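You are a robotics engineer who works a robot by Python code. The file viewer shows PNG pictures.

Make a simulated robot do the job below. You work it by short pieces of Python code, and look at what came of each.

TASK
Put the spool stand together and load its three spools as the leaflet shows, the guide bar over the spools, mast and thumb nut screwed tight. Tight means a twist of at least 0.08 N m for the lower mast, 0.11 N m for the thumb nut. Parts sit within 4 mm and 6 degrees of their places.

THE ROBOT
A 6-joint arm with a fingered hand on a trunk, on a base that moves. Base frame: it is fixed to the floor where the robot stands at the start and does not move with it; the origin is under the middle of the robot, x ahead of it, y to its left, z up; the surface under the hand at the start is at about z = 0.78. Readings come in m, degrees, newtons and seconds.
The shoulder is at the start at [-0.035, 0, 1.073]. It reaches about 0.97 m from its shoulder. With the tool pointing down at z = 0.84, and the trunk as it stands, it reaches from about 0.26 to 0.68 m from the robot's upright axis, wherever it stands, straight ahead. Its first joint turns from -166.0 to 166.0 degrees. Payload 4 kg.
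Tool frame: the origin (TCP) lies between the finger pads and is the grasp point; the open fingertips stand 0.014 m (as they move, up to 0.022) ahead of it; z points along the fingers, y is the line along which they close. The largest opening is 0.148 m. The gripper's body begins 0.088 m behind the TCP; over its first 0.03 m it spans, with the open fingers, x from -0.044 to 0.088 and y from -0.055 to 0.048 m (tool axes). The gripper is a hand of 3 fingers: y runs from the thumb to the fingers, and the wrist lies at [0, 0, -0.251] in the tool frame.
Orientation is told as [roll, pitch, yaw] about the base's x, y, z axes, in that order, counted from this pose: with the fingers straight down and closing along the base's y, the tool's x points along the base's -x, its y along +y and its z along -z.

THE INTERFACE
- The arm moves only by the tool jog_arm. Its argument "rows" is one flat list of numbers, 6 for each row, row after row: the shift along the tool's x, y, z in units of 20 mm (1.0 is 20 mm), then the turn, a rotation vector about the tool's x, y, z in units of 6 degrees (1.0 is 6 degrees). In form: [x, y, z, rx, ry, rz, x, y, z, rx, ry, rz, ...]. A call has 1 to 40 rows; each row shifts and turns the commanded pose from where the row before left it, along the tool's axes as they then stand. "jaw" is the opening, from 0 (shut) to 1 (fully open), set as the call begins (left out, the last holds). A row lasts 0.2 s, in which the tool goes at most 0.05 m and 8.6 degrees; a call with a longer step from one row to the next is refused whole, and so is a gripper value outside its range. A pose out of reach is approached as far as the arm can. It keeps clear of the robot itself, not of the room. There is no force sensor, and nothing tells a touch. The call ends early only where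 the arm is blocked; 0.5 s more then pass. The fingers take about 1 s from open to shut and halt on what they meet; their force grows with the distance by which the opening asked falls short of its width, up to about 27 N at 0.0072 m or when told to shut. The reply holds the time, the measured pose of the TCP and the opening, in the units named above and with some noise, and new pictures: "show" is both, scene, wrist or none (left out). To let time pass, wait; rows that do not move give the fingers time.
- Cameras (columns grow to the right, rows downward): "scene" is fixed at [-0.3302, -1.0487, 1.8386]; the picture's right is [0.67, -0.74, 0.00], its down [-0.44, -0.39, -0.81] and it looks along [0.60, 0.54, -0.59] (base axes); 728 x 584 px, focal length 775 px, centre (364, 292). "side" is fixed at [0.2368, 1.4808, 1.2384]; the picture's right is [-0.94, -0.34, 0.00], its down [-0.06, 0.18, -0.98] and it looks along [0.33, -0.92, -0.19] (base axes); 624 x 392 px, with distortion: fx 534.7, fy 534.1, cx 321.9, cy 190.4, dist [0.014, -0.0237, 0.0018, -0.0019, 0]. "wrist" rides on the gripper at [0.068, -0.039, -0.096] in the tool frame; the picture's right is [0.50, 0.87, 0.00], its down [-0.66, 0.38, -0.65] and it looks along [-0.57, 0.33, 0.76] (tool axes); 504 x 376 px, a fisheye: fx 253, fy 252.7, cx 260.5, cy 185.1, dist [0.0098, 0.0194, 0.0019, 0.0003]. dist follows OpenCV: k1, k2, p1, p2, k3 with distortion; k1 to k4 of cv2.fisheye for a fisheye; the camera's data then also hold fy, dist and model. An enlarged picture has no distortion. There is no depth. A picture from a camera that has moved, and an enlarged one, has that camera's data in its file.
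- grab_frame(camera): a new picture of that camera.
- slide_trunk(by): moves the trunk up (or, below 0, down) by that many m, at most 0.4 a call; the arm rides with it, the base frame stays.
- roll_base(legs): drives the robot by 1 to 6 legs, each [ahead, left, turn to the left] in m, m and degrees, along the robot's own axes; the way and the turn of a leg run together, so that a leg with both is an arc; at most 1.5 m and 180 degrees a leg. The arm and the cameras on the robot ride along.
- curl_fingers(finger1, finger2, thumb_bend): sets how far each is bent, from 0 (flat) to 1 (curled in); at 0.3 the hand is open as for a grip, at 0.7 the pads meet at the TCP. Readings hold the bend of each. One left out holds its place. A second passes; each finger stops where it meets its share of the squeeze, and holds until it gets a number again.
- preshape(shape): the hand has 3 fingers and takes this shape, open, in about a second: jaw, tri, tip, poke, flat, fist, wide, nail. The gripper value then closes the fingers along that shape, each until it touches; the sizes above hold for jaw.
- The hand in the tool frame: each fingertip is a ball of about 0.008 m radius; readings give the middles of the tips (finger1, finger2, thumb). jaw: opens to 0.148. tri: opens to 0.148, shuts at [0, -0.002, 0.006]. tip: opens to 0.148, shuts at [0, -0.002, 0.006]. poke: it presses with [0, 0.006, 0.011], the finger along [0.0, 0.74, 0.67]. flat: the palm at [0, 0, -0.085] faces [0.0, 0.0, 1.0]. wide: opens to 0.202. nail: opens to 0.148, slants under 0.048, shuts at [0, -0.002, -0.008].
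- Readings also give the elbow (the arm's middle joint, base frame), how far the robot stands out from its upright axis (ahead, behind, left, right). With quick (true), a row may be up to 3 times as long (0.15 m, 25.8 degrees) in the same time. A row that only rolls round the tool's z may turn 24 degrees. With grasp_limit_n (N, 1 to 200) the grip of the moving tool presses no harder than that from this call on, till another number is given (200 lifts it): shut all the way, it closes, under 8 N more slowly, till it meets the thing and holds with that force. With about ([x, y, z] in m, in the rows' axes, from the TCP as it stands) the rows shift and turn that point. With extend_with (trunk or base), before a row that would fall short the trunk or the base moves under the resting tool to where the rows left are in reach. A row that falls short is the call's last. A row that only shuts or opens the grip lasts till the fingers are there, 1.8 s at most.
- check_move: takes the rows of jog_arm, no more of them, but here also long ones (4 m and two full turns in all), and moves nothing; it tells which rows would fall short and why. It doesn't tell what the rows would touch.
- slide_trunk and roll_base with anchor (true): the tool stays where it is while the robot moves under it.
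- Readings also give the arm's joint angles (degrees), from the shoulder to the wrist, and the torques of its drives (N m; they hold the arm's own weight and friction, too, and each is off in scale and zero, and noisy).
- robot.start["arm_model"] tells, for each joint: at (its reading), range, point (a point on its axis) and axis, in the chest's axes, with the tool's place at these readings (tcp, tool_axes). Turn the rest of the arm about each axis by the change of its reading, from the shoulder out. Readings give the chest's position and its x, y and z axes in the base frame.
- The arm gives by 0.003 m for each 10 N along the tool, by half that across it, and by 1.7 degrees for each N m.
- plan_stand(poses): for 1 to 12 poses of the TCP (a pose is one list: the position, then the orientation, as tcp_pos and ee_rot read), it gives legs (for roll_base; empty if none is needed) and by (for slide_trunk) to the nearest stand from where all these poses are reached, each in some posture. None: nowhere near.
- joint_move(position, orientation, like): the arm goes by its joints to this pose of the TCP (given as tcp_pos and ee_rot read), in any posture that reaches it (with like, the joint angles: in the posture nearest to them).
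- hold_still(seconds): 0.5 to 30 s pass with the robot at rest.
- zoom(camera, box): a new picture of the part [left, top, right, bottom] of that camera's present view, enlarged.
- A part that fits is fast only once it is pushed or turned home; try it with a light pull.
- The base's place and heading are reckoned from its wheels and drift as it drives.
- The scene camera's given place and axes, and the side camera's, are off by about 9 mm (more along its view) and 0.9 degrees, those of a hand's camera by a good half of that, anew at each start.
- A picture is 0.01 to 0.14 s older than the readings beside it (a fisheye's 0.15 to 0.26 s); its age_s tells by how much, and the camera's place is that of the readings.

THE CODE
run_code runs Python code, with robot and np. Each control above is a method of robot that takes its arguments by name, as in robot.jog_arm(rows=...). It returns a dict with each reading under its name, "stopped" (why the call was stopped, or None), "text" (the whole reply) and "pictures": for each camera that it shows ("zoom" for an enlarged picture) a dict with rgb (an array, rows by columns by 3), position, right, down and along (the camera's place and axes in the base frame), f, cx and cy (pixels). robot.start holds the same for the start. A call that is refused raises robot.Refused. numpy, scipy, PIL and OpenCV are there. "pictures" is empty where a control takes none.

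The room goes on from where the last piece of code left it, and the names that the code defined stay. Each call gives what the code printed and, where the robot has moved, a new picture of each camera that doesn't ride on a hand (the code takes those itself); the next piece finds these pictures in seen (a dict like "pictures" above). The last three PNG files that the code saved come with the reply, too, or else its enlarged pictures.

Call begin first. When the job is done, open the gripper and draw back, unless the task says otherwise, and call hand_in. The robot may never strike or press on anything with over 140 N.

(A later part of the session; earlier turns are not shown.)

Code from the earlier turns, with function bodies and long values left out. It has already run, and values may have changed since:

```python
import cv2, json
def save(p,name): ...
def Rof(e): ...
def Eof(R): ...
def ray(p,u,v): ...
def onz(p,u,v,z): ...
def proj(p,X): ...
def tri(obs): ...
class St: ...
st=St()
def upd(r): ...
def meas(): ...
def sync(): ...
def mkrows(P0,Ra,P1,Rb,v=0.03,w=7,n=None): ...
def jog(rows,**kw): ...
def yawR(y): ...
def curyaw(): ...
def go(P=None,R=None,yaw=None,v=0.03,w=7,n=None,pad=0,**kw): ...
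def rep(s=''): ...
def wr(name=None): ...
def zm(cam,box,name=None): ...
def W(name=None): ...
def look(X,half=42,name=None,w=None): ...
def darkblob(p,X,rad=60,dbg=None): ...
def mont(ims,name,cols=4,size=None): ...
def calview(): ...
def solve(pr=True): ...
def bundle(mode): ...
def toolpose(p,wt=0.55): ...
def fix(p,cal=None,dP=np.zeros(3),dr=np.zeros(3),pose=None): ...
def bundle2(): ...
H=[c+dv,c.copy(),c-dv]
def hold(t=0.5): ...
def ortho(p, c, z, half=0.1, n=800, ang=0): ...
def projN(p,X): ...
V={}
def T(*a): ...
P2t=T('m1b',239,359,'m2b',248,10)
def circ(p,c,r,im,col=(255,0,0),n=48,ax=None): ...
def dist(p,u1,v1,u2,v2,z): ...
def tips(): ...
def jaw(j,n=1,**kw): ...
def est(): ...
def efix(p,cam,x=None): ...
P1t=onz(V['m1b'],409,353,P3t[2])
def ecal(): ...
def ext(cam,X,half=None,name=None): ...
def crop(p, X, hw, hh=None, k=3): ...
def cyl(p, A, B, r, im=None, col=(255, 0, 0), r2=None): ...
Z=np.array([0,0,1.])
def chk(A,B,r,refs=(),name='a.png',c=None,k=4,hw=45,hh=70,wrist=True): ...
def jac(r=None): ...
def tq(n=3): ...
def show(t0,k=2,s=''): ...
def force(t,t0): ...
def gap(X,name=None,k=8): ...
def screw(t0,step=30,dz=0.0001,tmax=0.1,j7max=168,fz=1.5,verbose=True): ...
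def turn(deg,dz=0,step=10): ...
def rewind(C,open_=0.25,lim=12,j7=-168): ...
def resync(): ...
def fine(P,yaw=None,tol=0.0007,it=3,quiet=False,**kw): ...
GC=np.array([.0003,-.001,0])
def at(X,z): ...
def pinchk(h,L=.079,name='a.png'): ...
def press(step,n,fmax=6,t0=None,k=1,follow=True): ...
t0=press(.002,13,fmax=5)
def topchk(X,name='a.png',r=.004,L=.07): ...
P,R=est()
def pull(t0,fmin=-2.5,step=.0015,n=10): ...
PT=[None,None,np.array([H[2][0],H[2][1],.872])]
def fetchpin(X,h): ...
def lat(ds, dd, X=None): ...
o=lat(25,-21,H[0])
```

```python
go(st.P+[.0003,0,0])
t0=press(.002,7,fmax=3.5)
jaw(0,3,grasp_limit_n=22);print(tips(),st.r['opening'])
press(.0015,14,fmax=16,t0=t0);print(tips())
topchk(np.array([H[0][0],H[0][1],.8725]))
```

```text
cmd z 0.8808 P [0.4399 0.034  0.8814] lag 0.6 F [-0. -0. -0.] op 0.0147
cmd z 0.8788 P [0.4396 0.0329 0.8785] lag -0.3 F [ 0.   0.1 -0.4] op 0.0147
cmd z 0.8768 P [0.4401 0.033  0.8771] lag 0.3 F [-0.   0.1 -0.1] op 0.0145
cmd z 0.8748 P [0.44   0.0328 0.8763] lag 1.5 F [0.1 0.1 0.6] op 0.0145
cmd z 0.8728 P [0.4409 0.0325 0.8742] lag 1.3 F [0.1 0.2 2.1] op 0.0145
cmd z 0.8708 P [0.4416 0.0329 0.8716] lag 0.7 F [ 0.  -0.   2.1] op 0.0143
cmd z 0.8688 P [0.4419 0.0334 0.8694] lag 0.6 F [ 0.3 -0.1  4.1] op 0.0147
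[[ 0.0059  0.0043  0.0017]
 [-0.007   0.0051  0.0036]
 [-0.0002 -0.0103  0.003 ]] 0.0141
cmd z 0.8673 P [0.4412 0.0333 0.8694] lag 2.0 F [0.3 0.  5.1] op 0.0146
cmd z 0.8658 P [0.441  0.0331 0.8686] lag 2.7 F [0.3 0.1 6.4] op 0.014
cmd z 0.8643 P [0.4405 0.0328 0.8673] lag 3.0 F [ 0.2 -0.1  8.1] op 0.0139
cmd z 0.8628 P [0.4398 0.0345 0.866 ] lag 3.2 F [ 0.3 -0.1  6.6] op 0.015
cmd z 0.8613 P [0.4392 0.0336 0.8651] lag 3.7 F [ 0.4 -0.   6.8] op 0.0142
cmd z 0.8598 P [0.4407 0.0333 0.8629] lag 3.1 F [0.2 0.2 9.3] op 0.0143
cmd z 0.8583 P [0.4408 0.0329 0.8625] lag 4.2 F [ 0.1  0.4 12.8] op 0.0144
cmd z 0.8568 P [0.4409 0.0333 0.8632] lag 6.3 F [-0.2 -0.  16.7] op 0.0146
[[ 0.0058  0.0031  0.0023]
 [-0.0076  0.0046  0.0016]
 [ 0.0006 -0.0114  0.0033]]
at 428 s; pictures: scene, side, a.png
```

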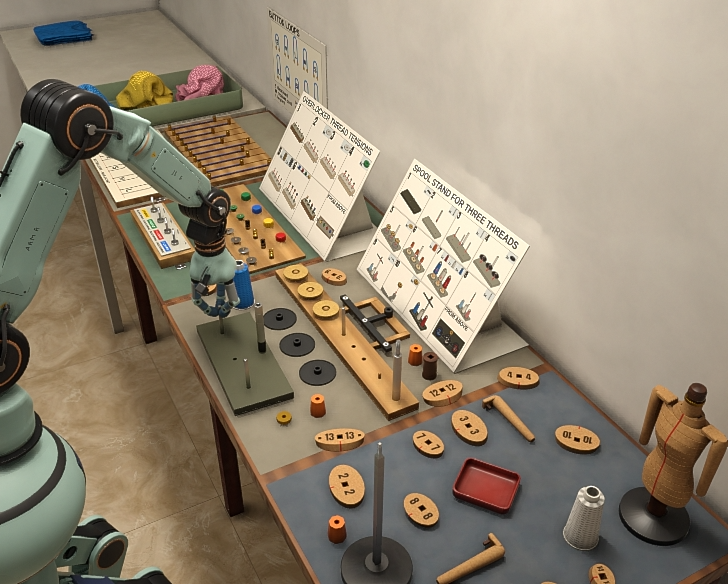

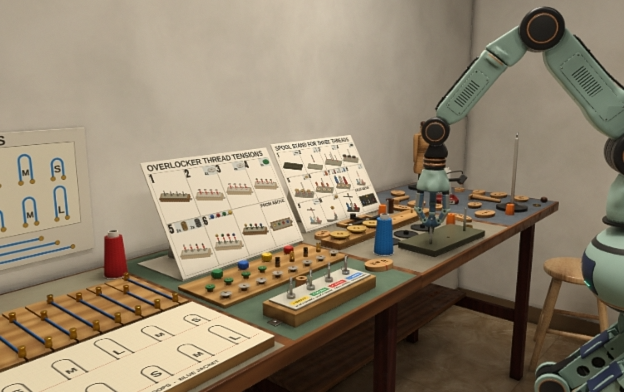

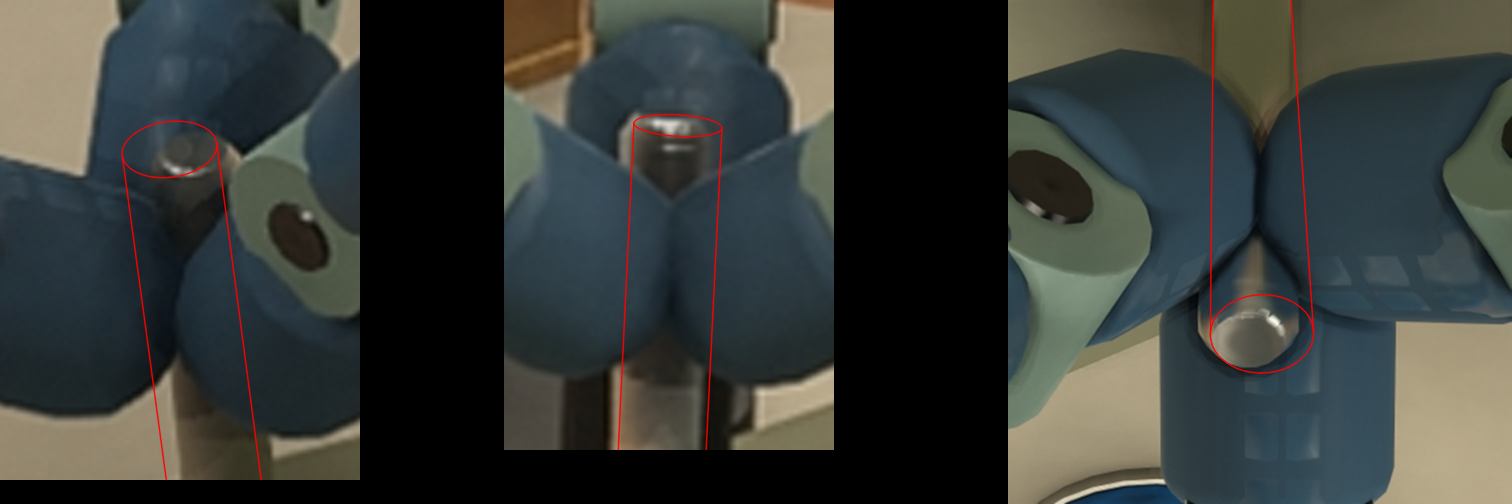

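```python
go(st.P+[-.0009,.0008,0]);show(t0)
go(st.P+Z*.005);pull(t0,step=.001,fmin=-2.5)
jaw(0.17,3);resync();go(st.P+Z*.04,v=.015);hold()
PT[0]=np.array([H[0][0],H[0][1],.8725]);topchk(PT[0],'b.png')
fetchpin(P1t,H[1])
```

```text
cmd [0.4395 0.0336 0.8568] P [0.441  0.0338 0.8626] yaw 6.4 F [ 0.3 -0.3 15.6] dT [ 0.087  0.02  -0.005] op 0.0149
  pull z 0.8636 F 3.6
  pull z 0.8642 F -0.1
  pull z 0.8648 F -2.4
  pull z 0.8649 F -2.9
fine [ 0.6109 -0.1615  0.863 ] err [-0.1  0.1 -0.1] it 2 E [-0.1, 0.2, 7.6]
0.0051 [[0.0074, 0.0038, 0.0051], [-0.0084, 0.0048, 0.0048], [-0.0001, -0.0103, 0.005]]
fine [ 0.4039 -0.0513  0.884 ] err [ 0.  -0.4  0.4] it 1 E [0.0, 0.1, 7.6]
tcp-grip [-0.2  0.6 83. ]
at 460 s; pictures: scene, side, b.png, a.png
```

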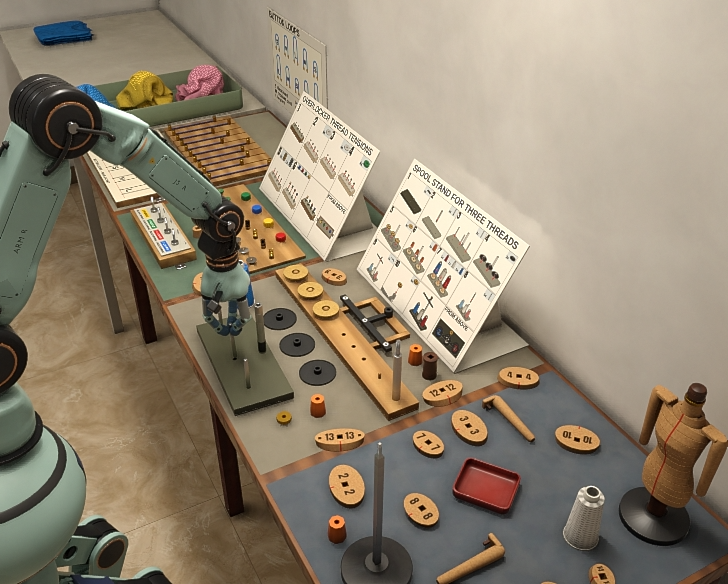

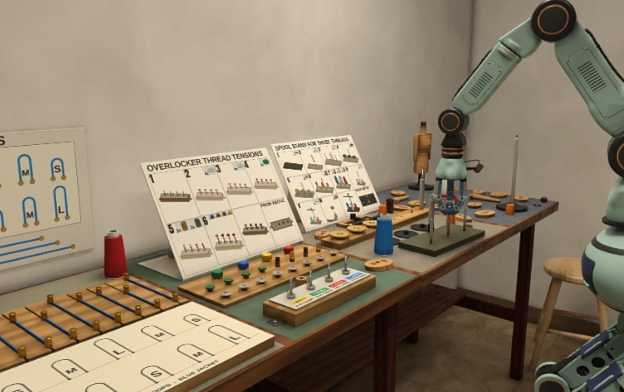

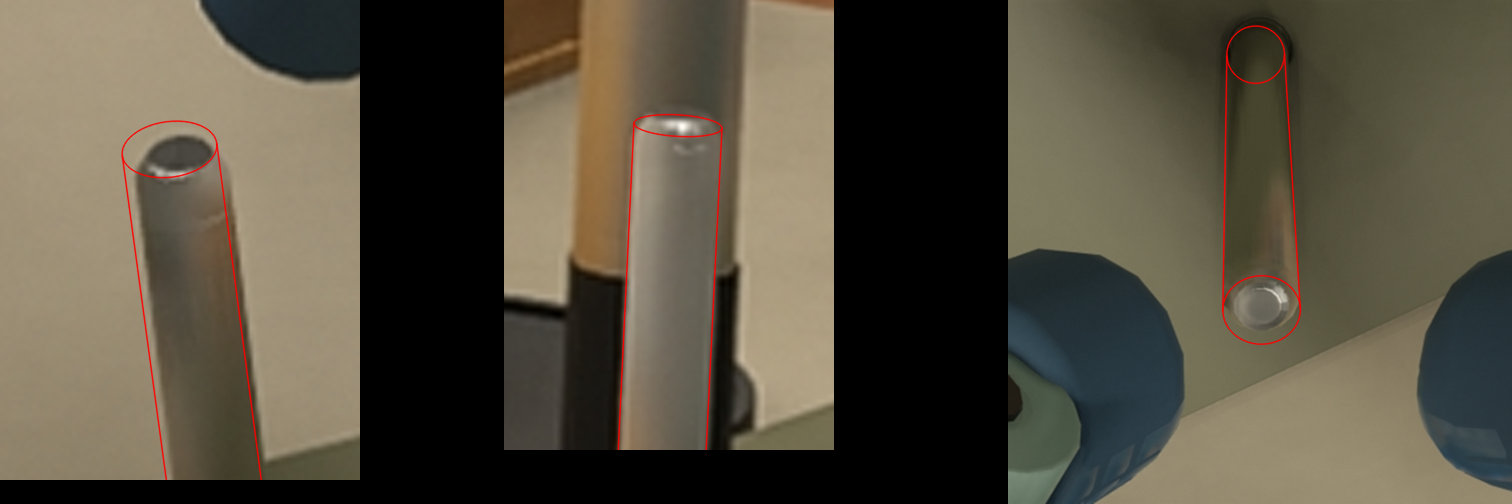

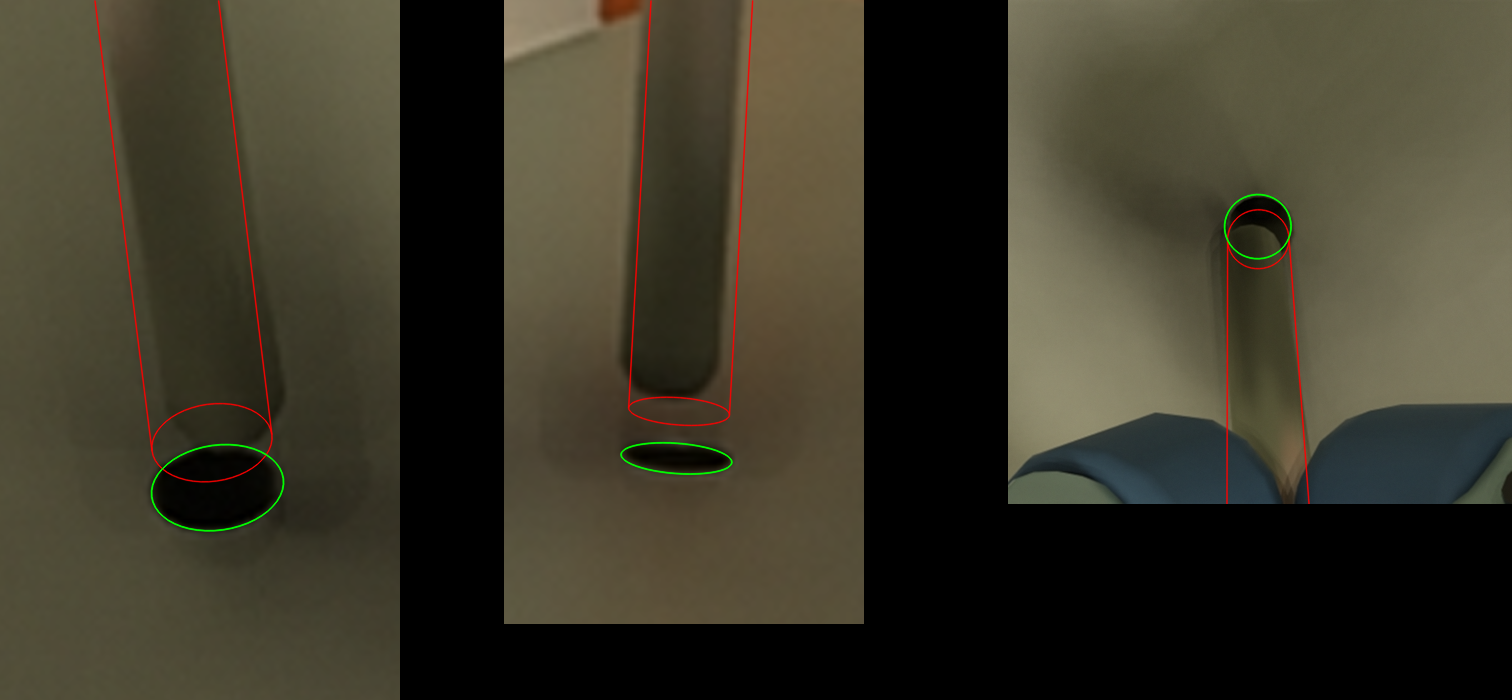

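```python
o=lat(17,-11,H[1]);go(st.P-o*0.9)
t0=press(.002,8,fmax=3.5)
if est()[0][2]<.874:
    jaw(0,3,grasp_limit_n=22);print(tips(),st.r['opening'])
    press(.0015,14,fmax=16,t0=t0);print(tips())
topchk(np.array([H[1][0],H[1][1],.8725]))
```

```text
offset mm [ 0.9407 -0.608 ]
cmd z 0.8816 P [ 0.403  -0.0503  0.8816] lag 0.0 F [-0. -0. -0.] op 0.0053
cmd z 0.8796 P [ 0.4026 -0.0512  0.8789] lag -0.6 F [ 0.1  0.1 -0.3] op 0.0049
cmd z 0.8776 P [ 0.4025 -0.0508  0.8777] lag 0.2 F [ 0.2  0.1 -0.2] op 0.0048
cmd z 0.8756 P [ 0.4025 -0.05    0.8759] lag 0.3 F [ 0.1 -0.   0.5] op 0.0048
cmd z 0.8736 P [ 0.4028 -0.0505  0.8746] lag 1.0 F [0.2 0.1 1.6] op 0.0049
cmd z 0.8716 P [ 0.402  -0.0499  0.8731] lag 1.5 F [0.2 0.3 2.8] op 0.0049
cmd z 0.8696 P [ 0.4027 -0.0502  0.8706] lag 1.1 F [0.2 0.2 2.7] op 0.0049
cmd z 0.8676 P [ 0.4031 -0.0505  0.8694] lag 1.8 F [0.2 0.1 4.4] op 0.0049
[[ 0.0066  0.0035  0.0046]
 [-0.0092  0.0044  0.0061]
 [-0.0008 -0.0088  0.0043]] 0.0062
cmd z 0.8661 P [ 0.4025 -0.0506  0.8687] lag 2.6 F [0.1 0.4 4.8] op 0.0063
cmd z 0.8646 P [ 0.4027 -0.0507  0.8675] lag 2.9 F [0.2 0.5 7.2] op 0.0063
cmd z 0.8631 P [ 0.4028 -0.0496  0.8672] lag 4.1 F [0.1 0.3 8.9] op 0.0065
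cmd z 0.8616 P [ 0.4033 -0.0507  0.864 ] lag 2.4 F [0.3 0.1 7. ] op 0.0065
cmd z 0.8601 P [ 0.4022 -0.05    0.8624] lag 2.4 F [0.3 0.  7.3] op 0.0065
cmd z 0.8586 P [ 0.4025 -0.05    0.8622] lag 3.7 F [ 0.3  0.1 10.3] op 0.0065
cmd z 0.8571 P [ 0.403  -0.0494  0.8617] lag 4.7 F [-0.2 -0.6 13.2] op 0.0065
cmd z 0.8556 P [ 0.4033 -0.0494  0.8615] lag 6.0 F [-0.2 -0.2 15.6] op 0.0066
cmd z 0.8541 P [ 0.4024 -0.0492  0.8621] lag 8.1 F [ 0.3 -0.3 17.9] op 0.0065
[[ 0.0066  0.0035  0.0046]
 [-0.0067  0.0041  0.0048]
 [-0.0008 -0.0088  0.0043]]
at 478 s; pictures: scene, side, a.png
```

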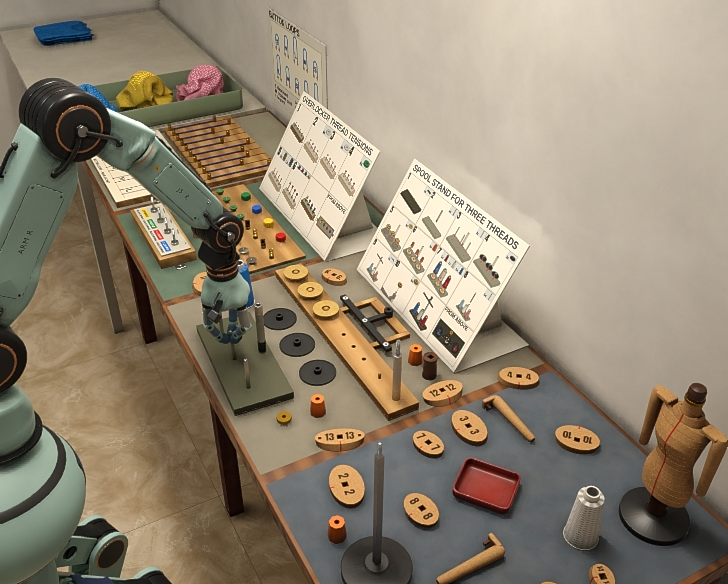

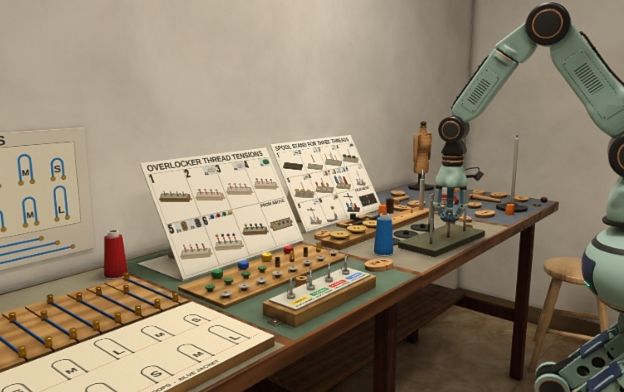

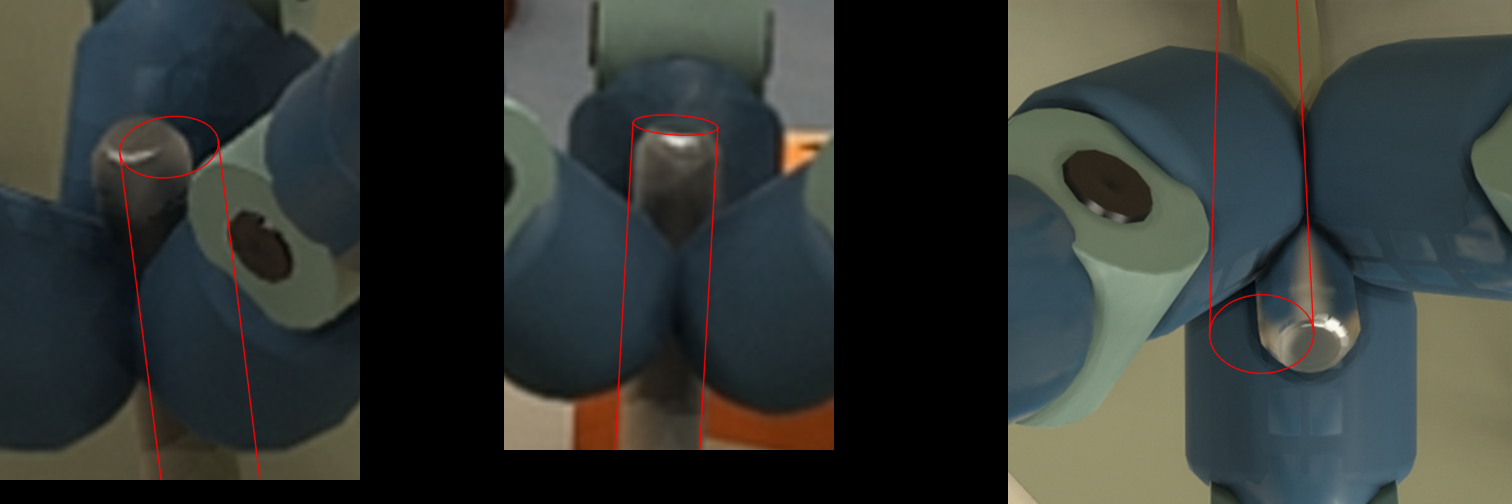

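```python
go(st.P+Z*.002);go(st.P+[0.0002,-.003,0],v=.001);show(t0)
press(.001,3,fmax=15,t0=t0,follow=False)
go(st.P+Z*.006);pull(t0,step=.001,fmin=-2.5)
jaw(0.17,3);resync();go(st.P+Z*.04,v=.015);hold()
PT[1]=np.array([H[1][0],H[1][1],.8725]);topchk(PT[1],'b.png')
go(st.P+Z*.08)
go([.50,-.09,.98],yaw=-52,jaw=1);hold()
V['t1']=W();V['t1z']=zm('wrist',[130,10,400,200]);V['t1z']=fix(V['t1z']);save(V['t1z'],'a.png')
```

```text
cmd [ 0.4032 -0.0534  0.8561] P [ 0.4019 -0.0529  0.8617] yaw 9.2 F [ 0.7  1.  16. ] dT [-0.177  0.04   0.015] op 0.0064
cmd z 0.8551 P [ 0.4019 -0.0529  0.8617] lag 6.6 F [ 0.7  1.  16.2] op 0.0064
  pull z 0.8633 F 1.0
  pull z 0.8633 F 0.3
  pull z 0.8631 F -2.9
at 492 s; pictures: scene, side, b.png, a.png
```

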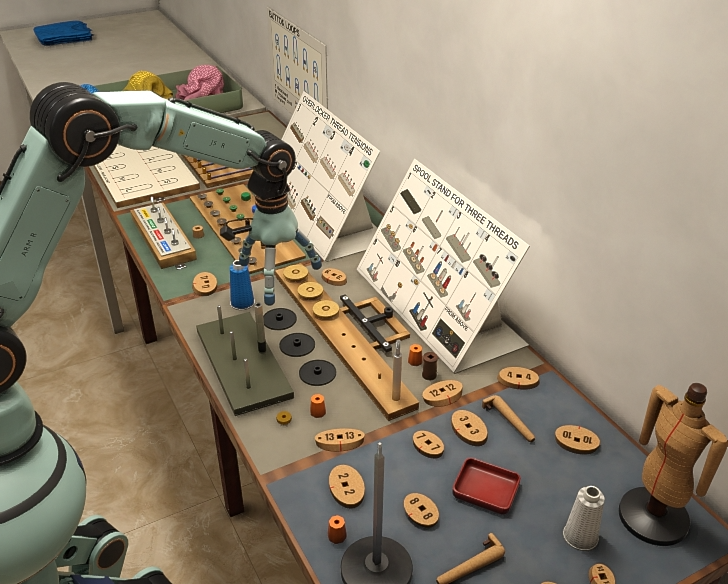

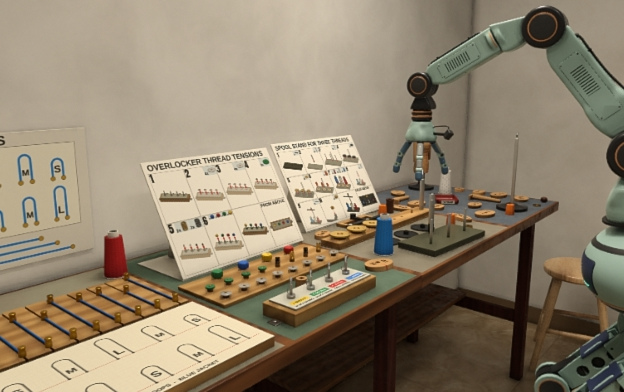

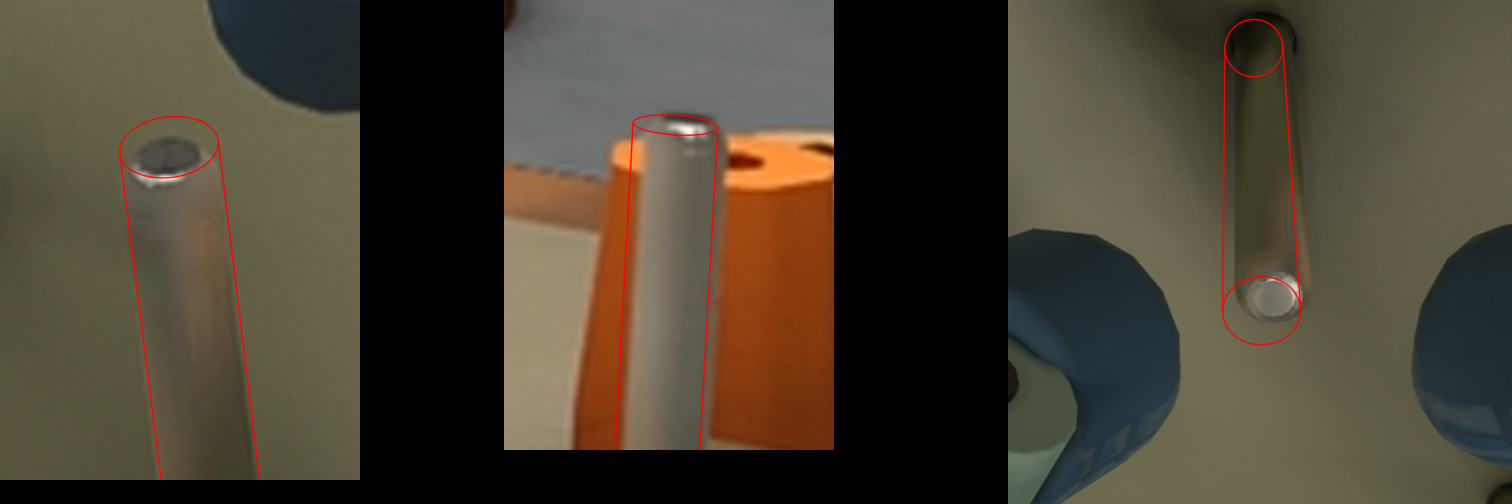

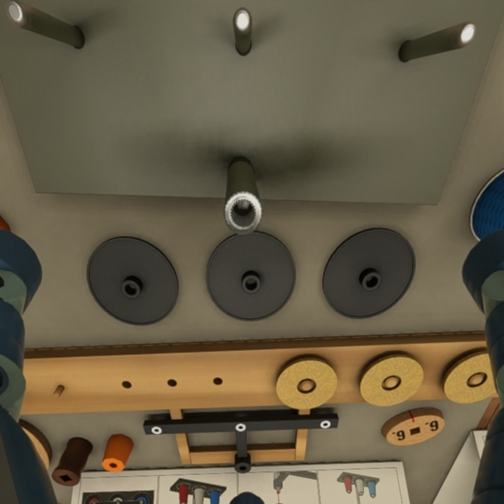

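```python
q=V['t1z'];TR=[onz(q,u,v,.793) for u,v in[(371,280),(252,283),(131,287)]];print(TR)
V['tA']=[look(t,38) for t in TR]
go([.53,-.1,.98],yaw=-160);hold();V['tB']=[look(t,38) for t in TR]
mont(V['tA']+V['tB'],'a.png',cols=3)
p=ext('side',TR[1]);V['ts']=crop(p,TR[1],100,45,k=6);save(V['ts'],'b.png')
```

```text
[array([ 0.5696, -0.0056,  0.793 ]), array([ 0.5343, -0.0972,  0.793 ]), array([ 0.4989, -0.1911,  0.793 ])]
at 496 s; pictures: scene, side, a.png, b.png
```

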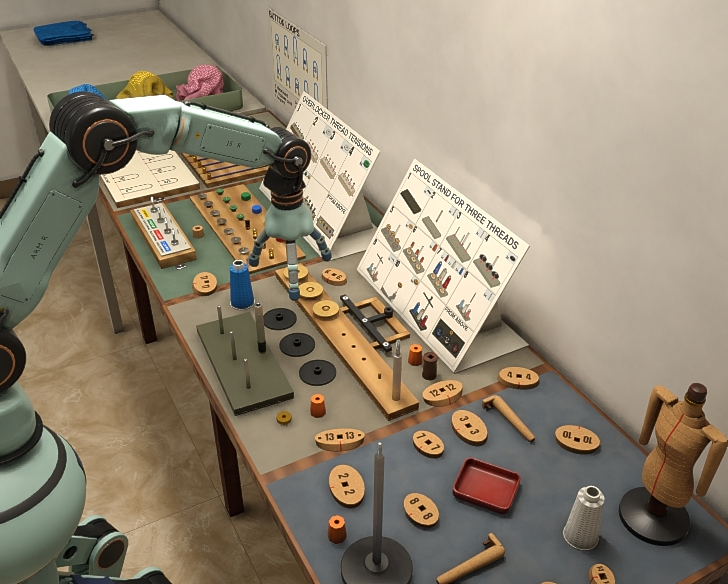

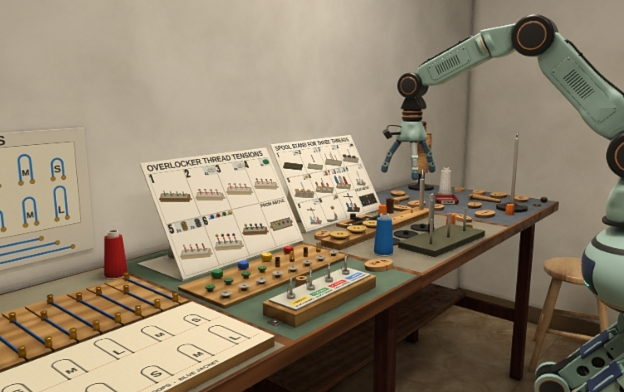

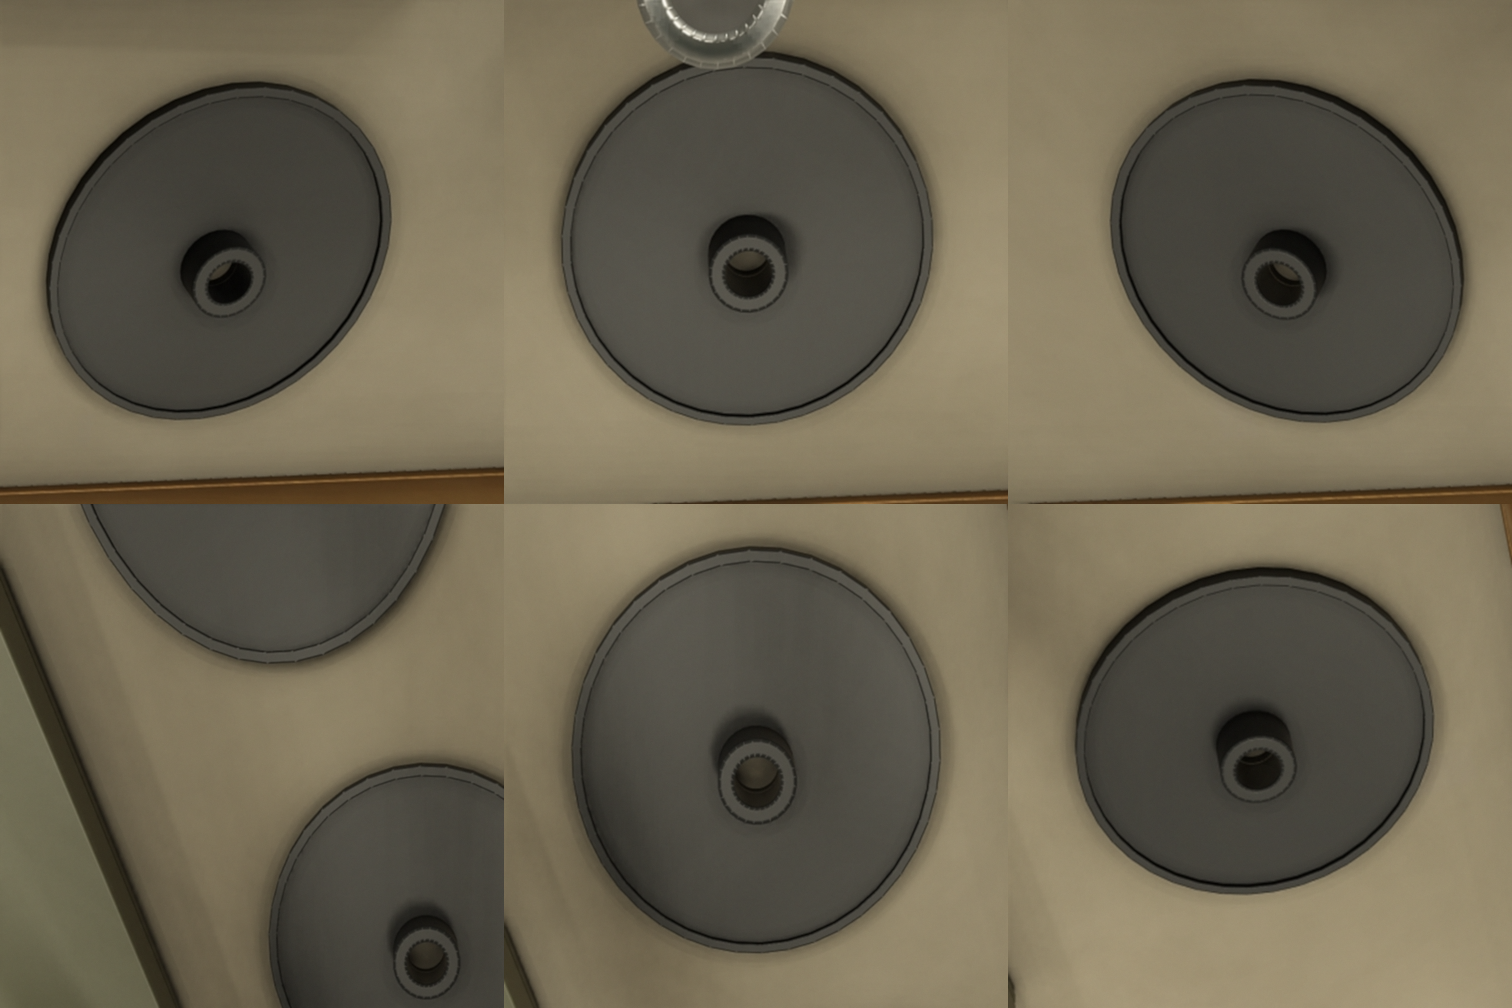

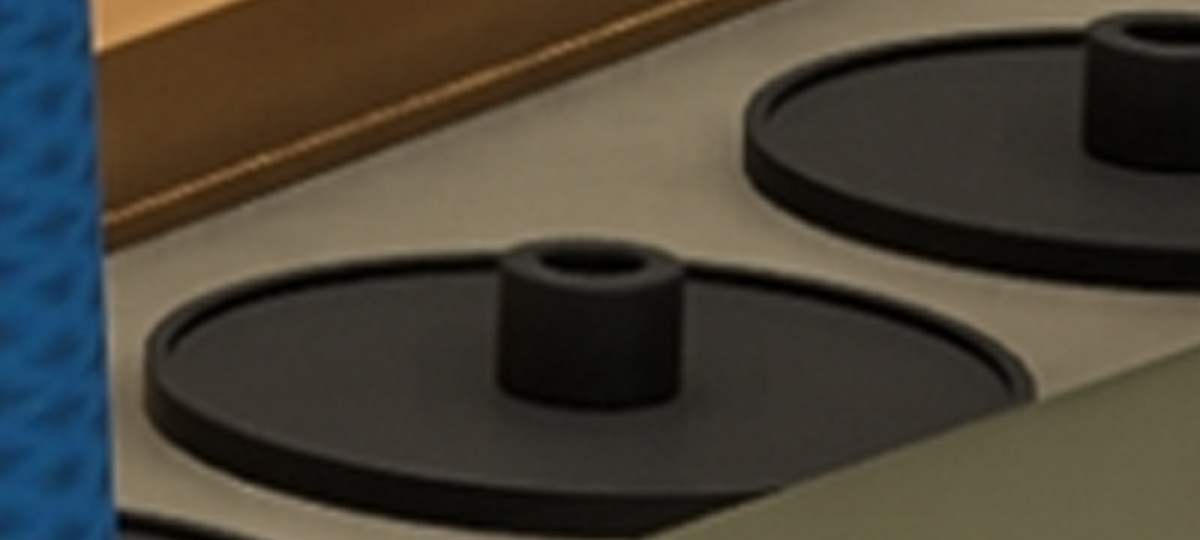

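```python
A_,B_=V['tA'],V['tB']
TR=[T(A_[0],229,282,B_[0],427,962-504),T(A_[1],748-504,273,B_[1],757-504,781-504),T(A_[2],1279-1008,284,B_[2],1258-1008,768-504)]
zt=np.mean([t[2] for t in TR])
print('hub od',dist(A_[1],709-504,273,787-504,273,zt),'id',dist(A_[1],723-504,273,773-504,273,zt),'tray',dist(A_[1],562-504,240,932-504,240,zt-.008))
q=V['ts'];sc=np.linalg.norm(proj(q,TR[1])-proj(q,TR[1]+Z*.001));print(sc,'hub h',(383-263)/sc,'rim h',38/sc)
print(proj(q,TR[1]))
```

```text
[ 0.5348 -0.0506  0.8978] [[-138.5, 158.4], [-191.4, -69.7]]
[ 0.5345 -0.098   0.794 ] [[1.0, -0.7], [0.9, 0.9]]
[ 0.5002 -0.1923  0.7935] [[1.2, -1.1], [1.2, 1.2]]
hub od 13.765581439087038 id 8.824090302434259 tray 66.36683639653727
11.220137444345488 hub h 10.69505615196143 rim h 3.3867677814544526
[600.4771 260.9125]
at 496 s; pictures: none, as the robot has not moved
```

```python
TR[0]=onz(A_[0],229,282,.7938);print(TR)
def brightblob(p,X,rad=45,q=0.6):
    g=cv2.GaussianBlur(cv2.cvtColor(np.asarray(p['rgb']).astype(np.uint8),cv2.COLOR_RGB2GRAY).astype(float),(0,0),1)
    u,v=proj(p,X);return u,v
OB=[[],[],[]];ims=[]
for y in(-160,-52,40):
    go([.405,-.05,.975],yaw=y);hold();w=W()
    for k in range(3):
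        p=look(PT[k],30,w=w);q=crop(p,PT[k],60,k=3);OB[k].append(q);im=q['rgb'].copy();circ(q,PT[k],.0026,im);ims.append(im)
mont(ims,'a.png',cols=3)
```

```text
[array([ 0.5707, -0.0055,  0.7938]), array([ 0.5345, -0.098 ,  0.794 ]), array([ 0.5002, -0.1923,  0.7935])]
at 505 s; pictures: scene, side, a.png
```

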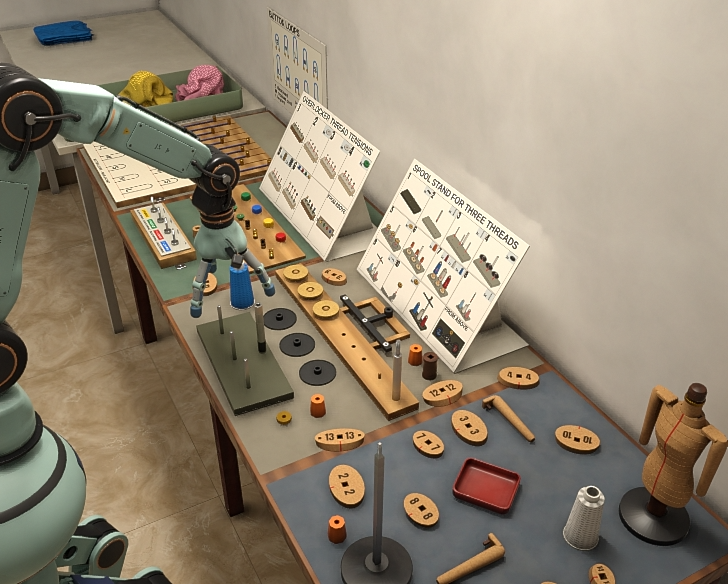

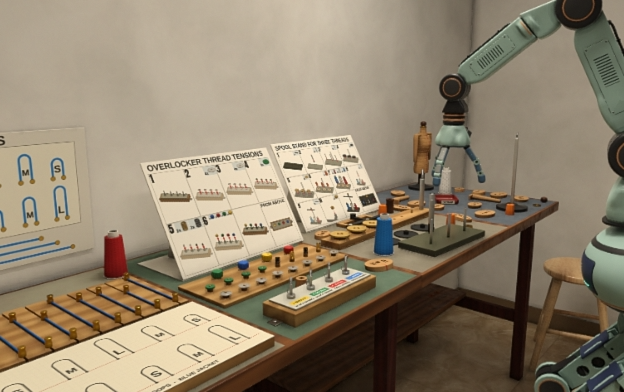

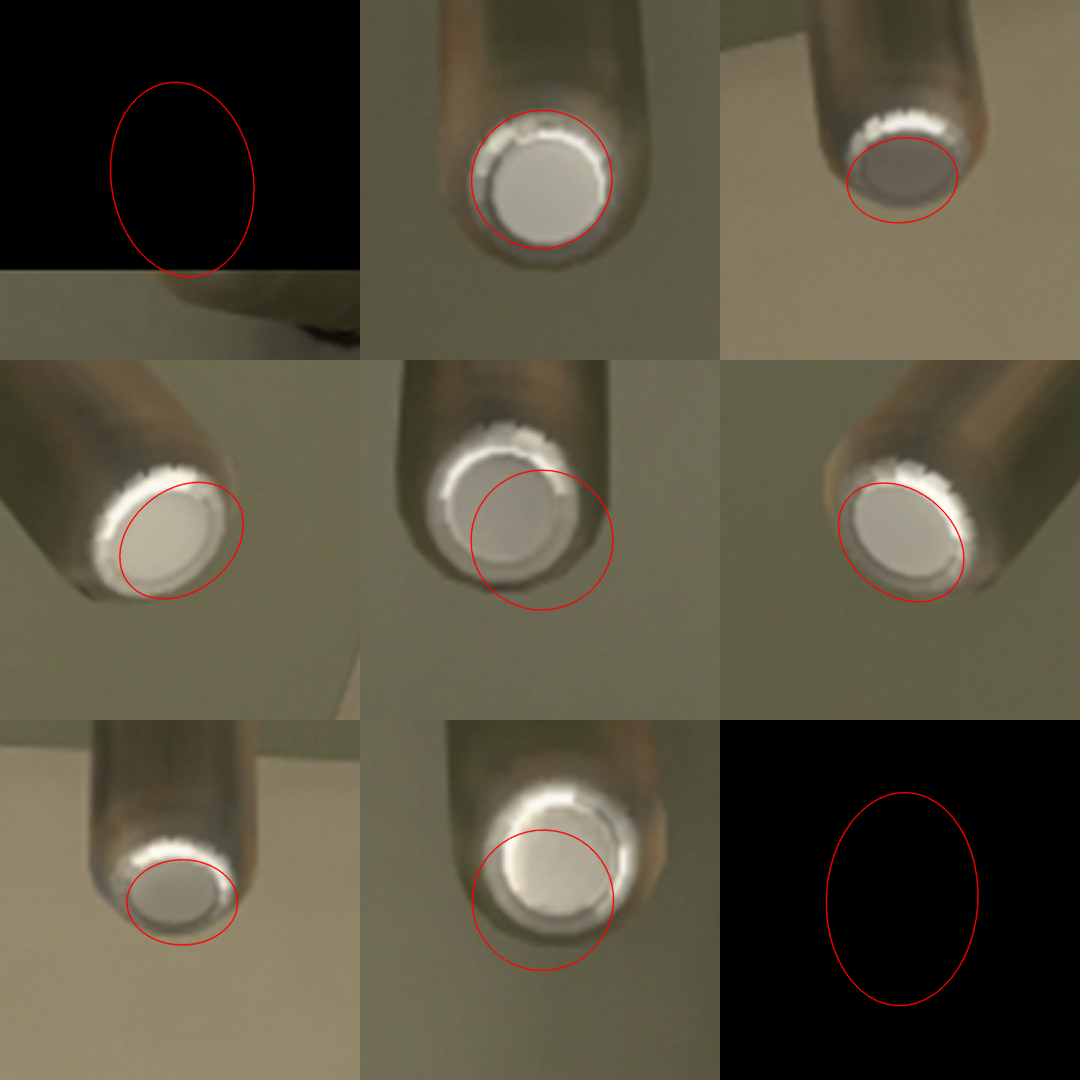

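```python
PT=[T(OB[0][1],164,176,OB[0][2],173,172),T(OB[1][0],188,191,OB[1][1],141,147,OB[1][2],198,140),T(OB[2][0],185,168,OB[2][1],185,170)]
go([.45,-.15,.975],yaw=8,jaw=.19);go(at(TR[2],.96));fine(at(TR[2],.83));fine(at(TR[2],.804),v=.01)
W('b.png')
t0=press(.0012,9,fmax=1.5,follow=False)
chk(TR[2],TR[2]-Z*.0105,.0075,k=4,hw=60,hh=50)
```

```text
[0.4413 0.0314 0.8717] [[3.6, 4.1], [2.9, -4.2]]
[ 0.4029 -0.0533  0.8708] [[-8.3, 3.7], [7.8, 4.9], [-4.5, -8.4]]
[ 0.3663 -0.137   0.8705] [[-1.8, -1.7], [-1.9, 2.0]]
fine [ 0.5003 -0.1912  0.83  ] err [-0.4  0.3  0. ] it 1 E [-0.1, 0.1, 7.6]
fine [ 0.5003 -0.1912  0.804 ] err [-0.6 -0.5 -0.1] it 1 E [-0.1, 0.1, 7.6]
cmd z 0.8029 P [ 0.5009 -0.1911  0.8026] lag -0.2 F [-0. -0. -0.] op 0.0282
cmd z 0.8017 P [ 0.5007 -0.1905  0.8018] lag 0.2 F [ 0.1  0.1 -0.2] op 0.0282
cmd z 0.8005 P [ 0.5011 -0.1894  0.8017] lag 1.2 F [ 0.1 -0.  -0.2] op 0.0282
cmd z 0.7993 P [ 0.5007 -0.1906  0.8003] lag 1.1 F [ 0.2  0.  -0.1] op 0.0282
cmd z 0.7981 P [ 0.5002 -0.1897  0.7988] lag 0.7 F [ 0.2 -0.  -0.2] op 0.0282
cmd z 0.7969 P [ 0.5006 -0.1906  0.7972] lag 0.4 F [-0.  -0.3  1.3] op 0.0282
cmd z 0.7957 P [ 0.5007 -0.1909  0.797 ] lag 1.4 F [-0.1 -0.8  4.2] op 0.0284
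at 521 s; pictures: scene, side, b.png, a.png
```

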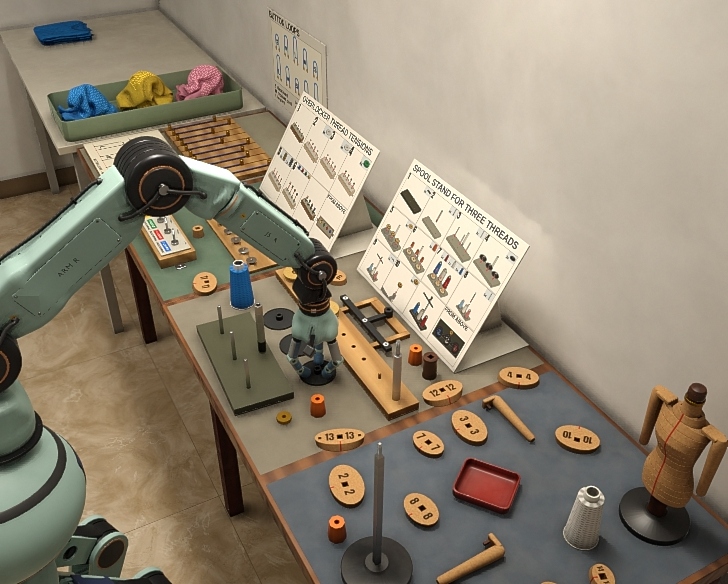

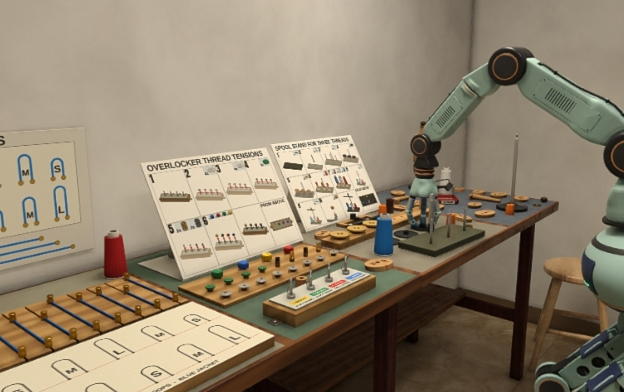

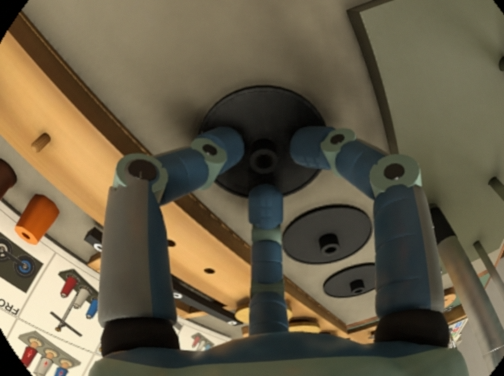

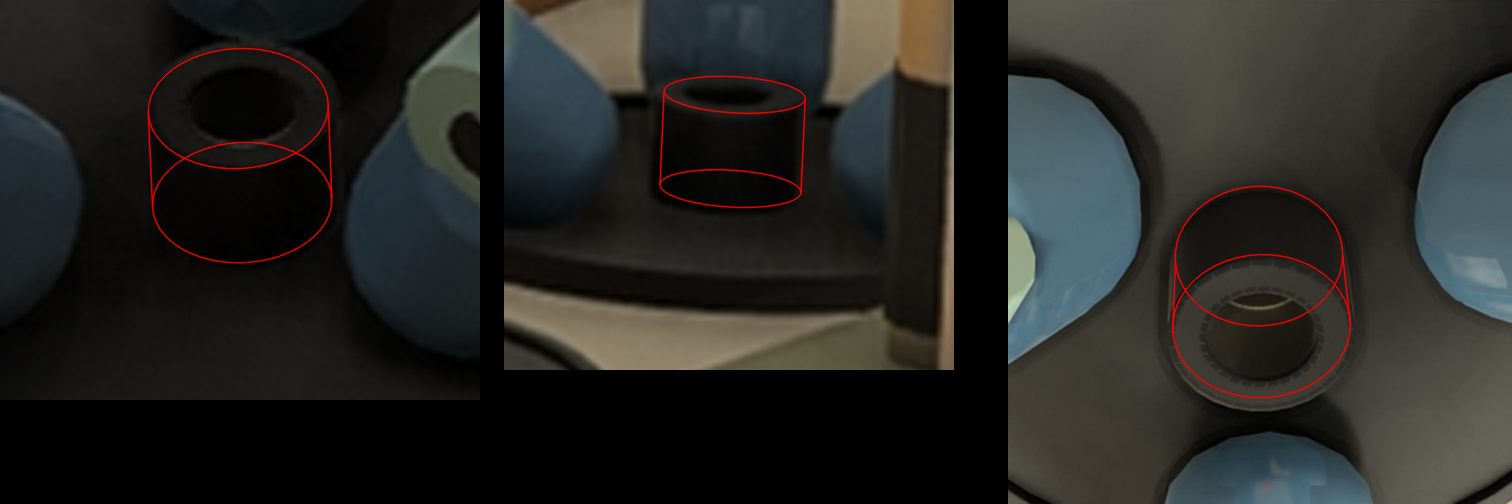

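```python
go(st.P+Z*.0018);show(t0)
jaw(0.13,2);jaw(0,4,grasp_limit_n=7);show(t0);print(tips())
go(st.P+Z*.016,v=.004);go(st.P+Z*.02,v=.01);hold()
P,R=est();g=P+R@GC-Z*.004
def traychk(g,name='a.png'):
    ims=[]
    for cam in('scene','side'):
        q=crop(ext(cam,g),g,130 if cam=='scene' else 90,90 if cam=='scene' else 60,k=2 if cam=='scene' else 3);V['c_'+cam]=q
        im=cyl(q,g,g-Z*.0105,.008);cyl(q,g-Z*.009,g-Z*.0132,.0365,im);ims.append(im)
    q=look(g,42);V['c_w']=q;im=cyl(q,g,g-Z*.0105,.008);circ(q,g,.0048,im);ims.append(im);mont(ims,name)
traychk(g)
```

```text
cmd [ 0.5009 -0.1907  0.7975] P [ 0.5006 -0.1909  0.7972] yaw 10.8 F [-0.2  0.2  1.4] dT [-0.047 -0.06  -0.   ] op 0.0294
 cmd [ 0.5009 -0.1907  0.7975] P [ 0.5007 -0.1908  0.7972] yaw 10.8 F [ 0.1  0.2 -0.1] dT [0.013 0.01  0.005] op 0.0127
[[ 0.0118  0.0071  0.0057]
 [-0.0124  0.0071  0.0058]
 [-0.0009 -0.0142  0.0064]]
at 528 s; pictures: scene, side, a.png
```

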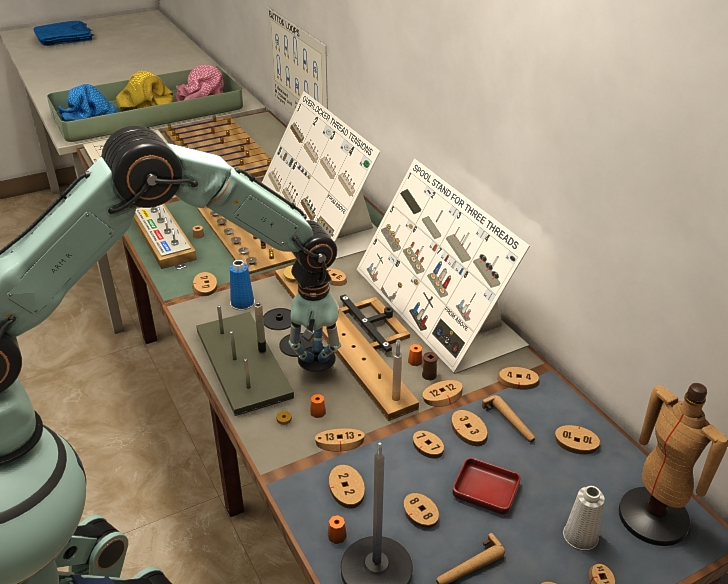

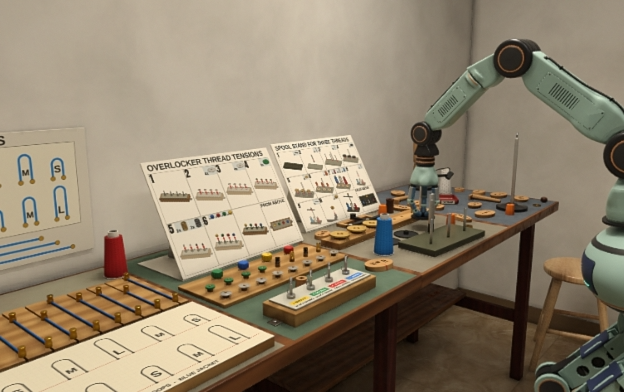

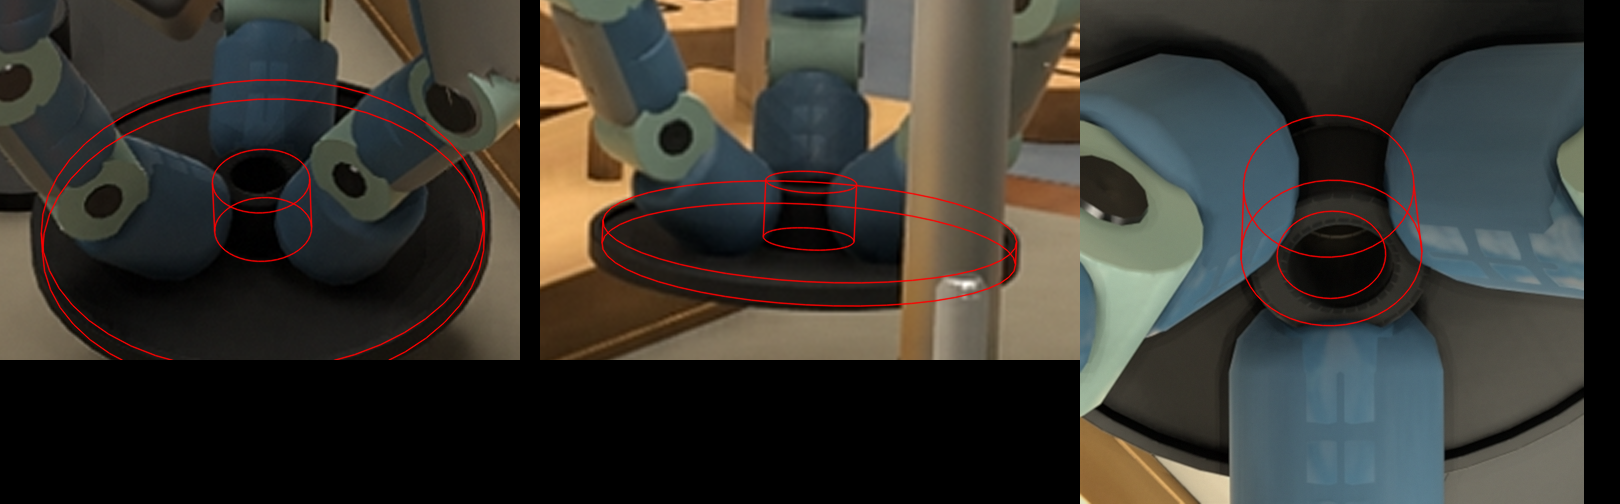

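```python
def intool(q,u,v,zt):
    d=q['R'].T@ray(q,u,v);o=q['R'].T@(q['position']-q['P']);return o+d*(zt-o[2])/d[2]
g_t=intool(V['c_w'],1338-1080,267,.0034);print(g_t)
def over(X,z,g): return np.array([X[0],X[1],z])-st.R@np.r_[g[:2],0]
go([st.P[0],st.P[1],.92]);go(over(PT[2],.92,g_t));fine(over(PT[2],.892,g_t),v=.01,tol=.0005)
P,R=est();g=np.array([PT[2][0],PT[2][1],P[2]-.0034]);traychk(g,'b.png')
t0=press(.0015,10,fmax=2)
P,R=est();g=np.array([PT[2][0],PT[2][1],P[2]-.0034]);traychk(g)
```

```text
[-0.0001 -0.      0.0034]
fine [ 0.3662 -0.1369  0.892 ] err [0.2 0.3 0. ] it 2 E [-0.1, 0.1, 7.6]
cmd z 0.8905 P [ 0.3663 -0.1376  0.8904] lag -0.1 F [-0. -0. -0.] op 0.0124
cmd z 0.8890 P [ 0.3657 -0.1383  0.8889] lag -0.0 F [ 0.4 -0.  -0.1] op 0.0132
cmd z 0.8875 P [ 0.3657 -0.1377  0.8875] lag 0.1 F [0.3 0.2 0.5] op 0.0132
cmd z 0.8860 P [ 0.3663 -0.1375  0.8867] lag 0.7 F [ 0.1 -0.1  0. ] op 0.0125
cmd z 0.8845 P [ 0.3661 -0.1373  0.8853] lag 0.8 F [ 0.2  0.  -0.2] op 0.0124
cmd z 0.8830 P [ 0.3652 -0.1363  0.8841] lag 1.1 F [0.2 0.  0.2] op 0.0124
cmd z 0.8815 P [ 0.3658 -0.1376  0.8831] lag 1.7 F [ 0.2 -0.1 -0.2] op 0.0124
cmd z 0.8800 P [ 0.3655 -0.1367  0.8799] lag -0.1 F [ 0.1 -0.1  0.2] op 0.0124
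cmd z 0.8785 P [ 0.3661 -0.1359  0.8795] lag 1.0 F [ 0.3 -0.  -0.2] op 0.0124
cmd z 0.8770 P [ 0.3656 -0.1374  0.8776] lag 0.6 F [0.3 0.2 0.3] op 0.0131
at 546 s; pictures: scene, side, b.png, a.png
```

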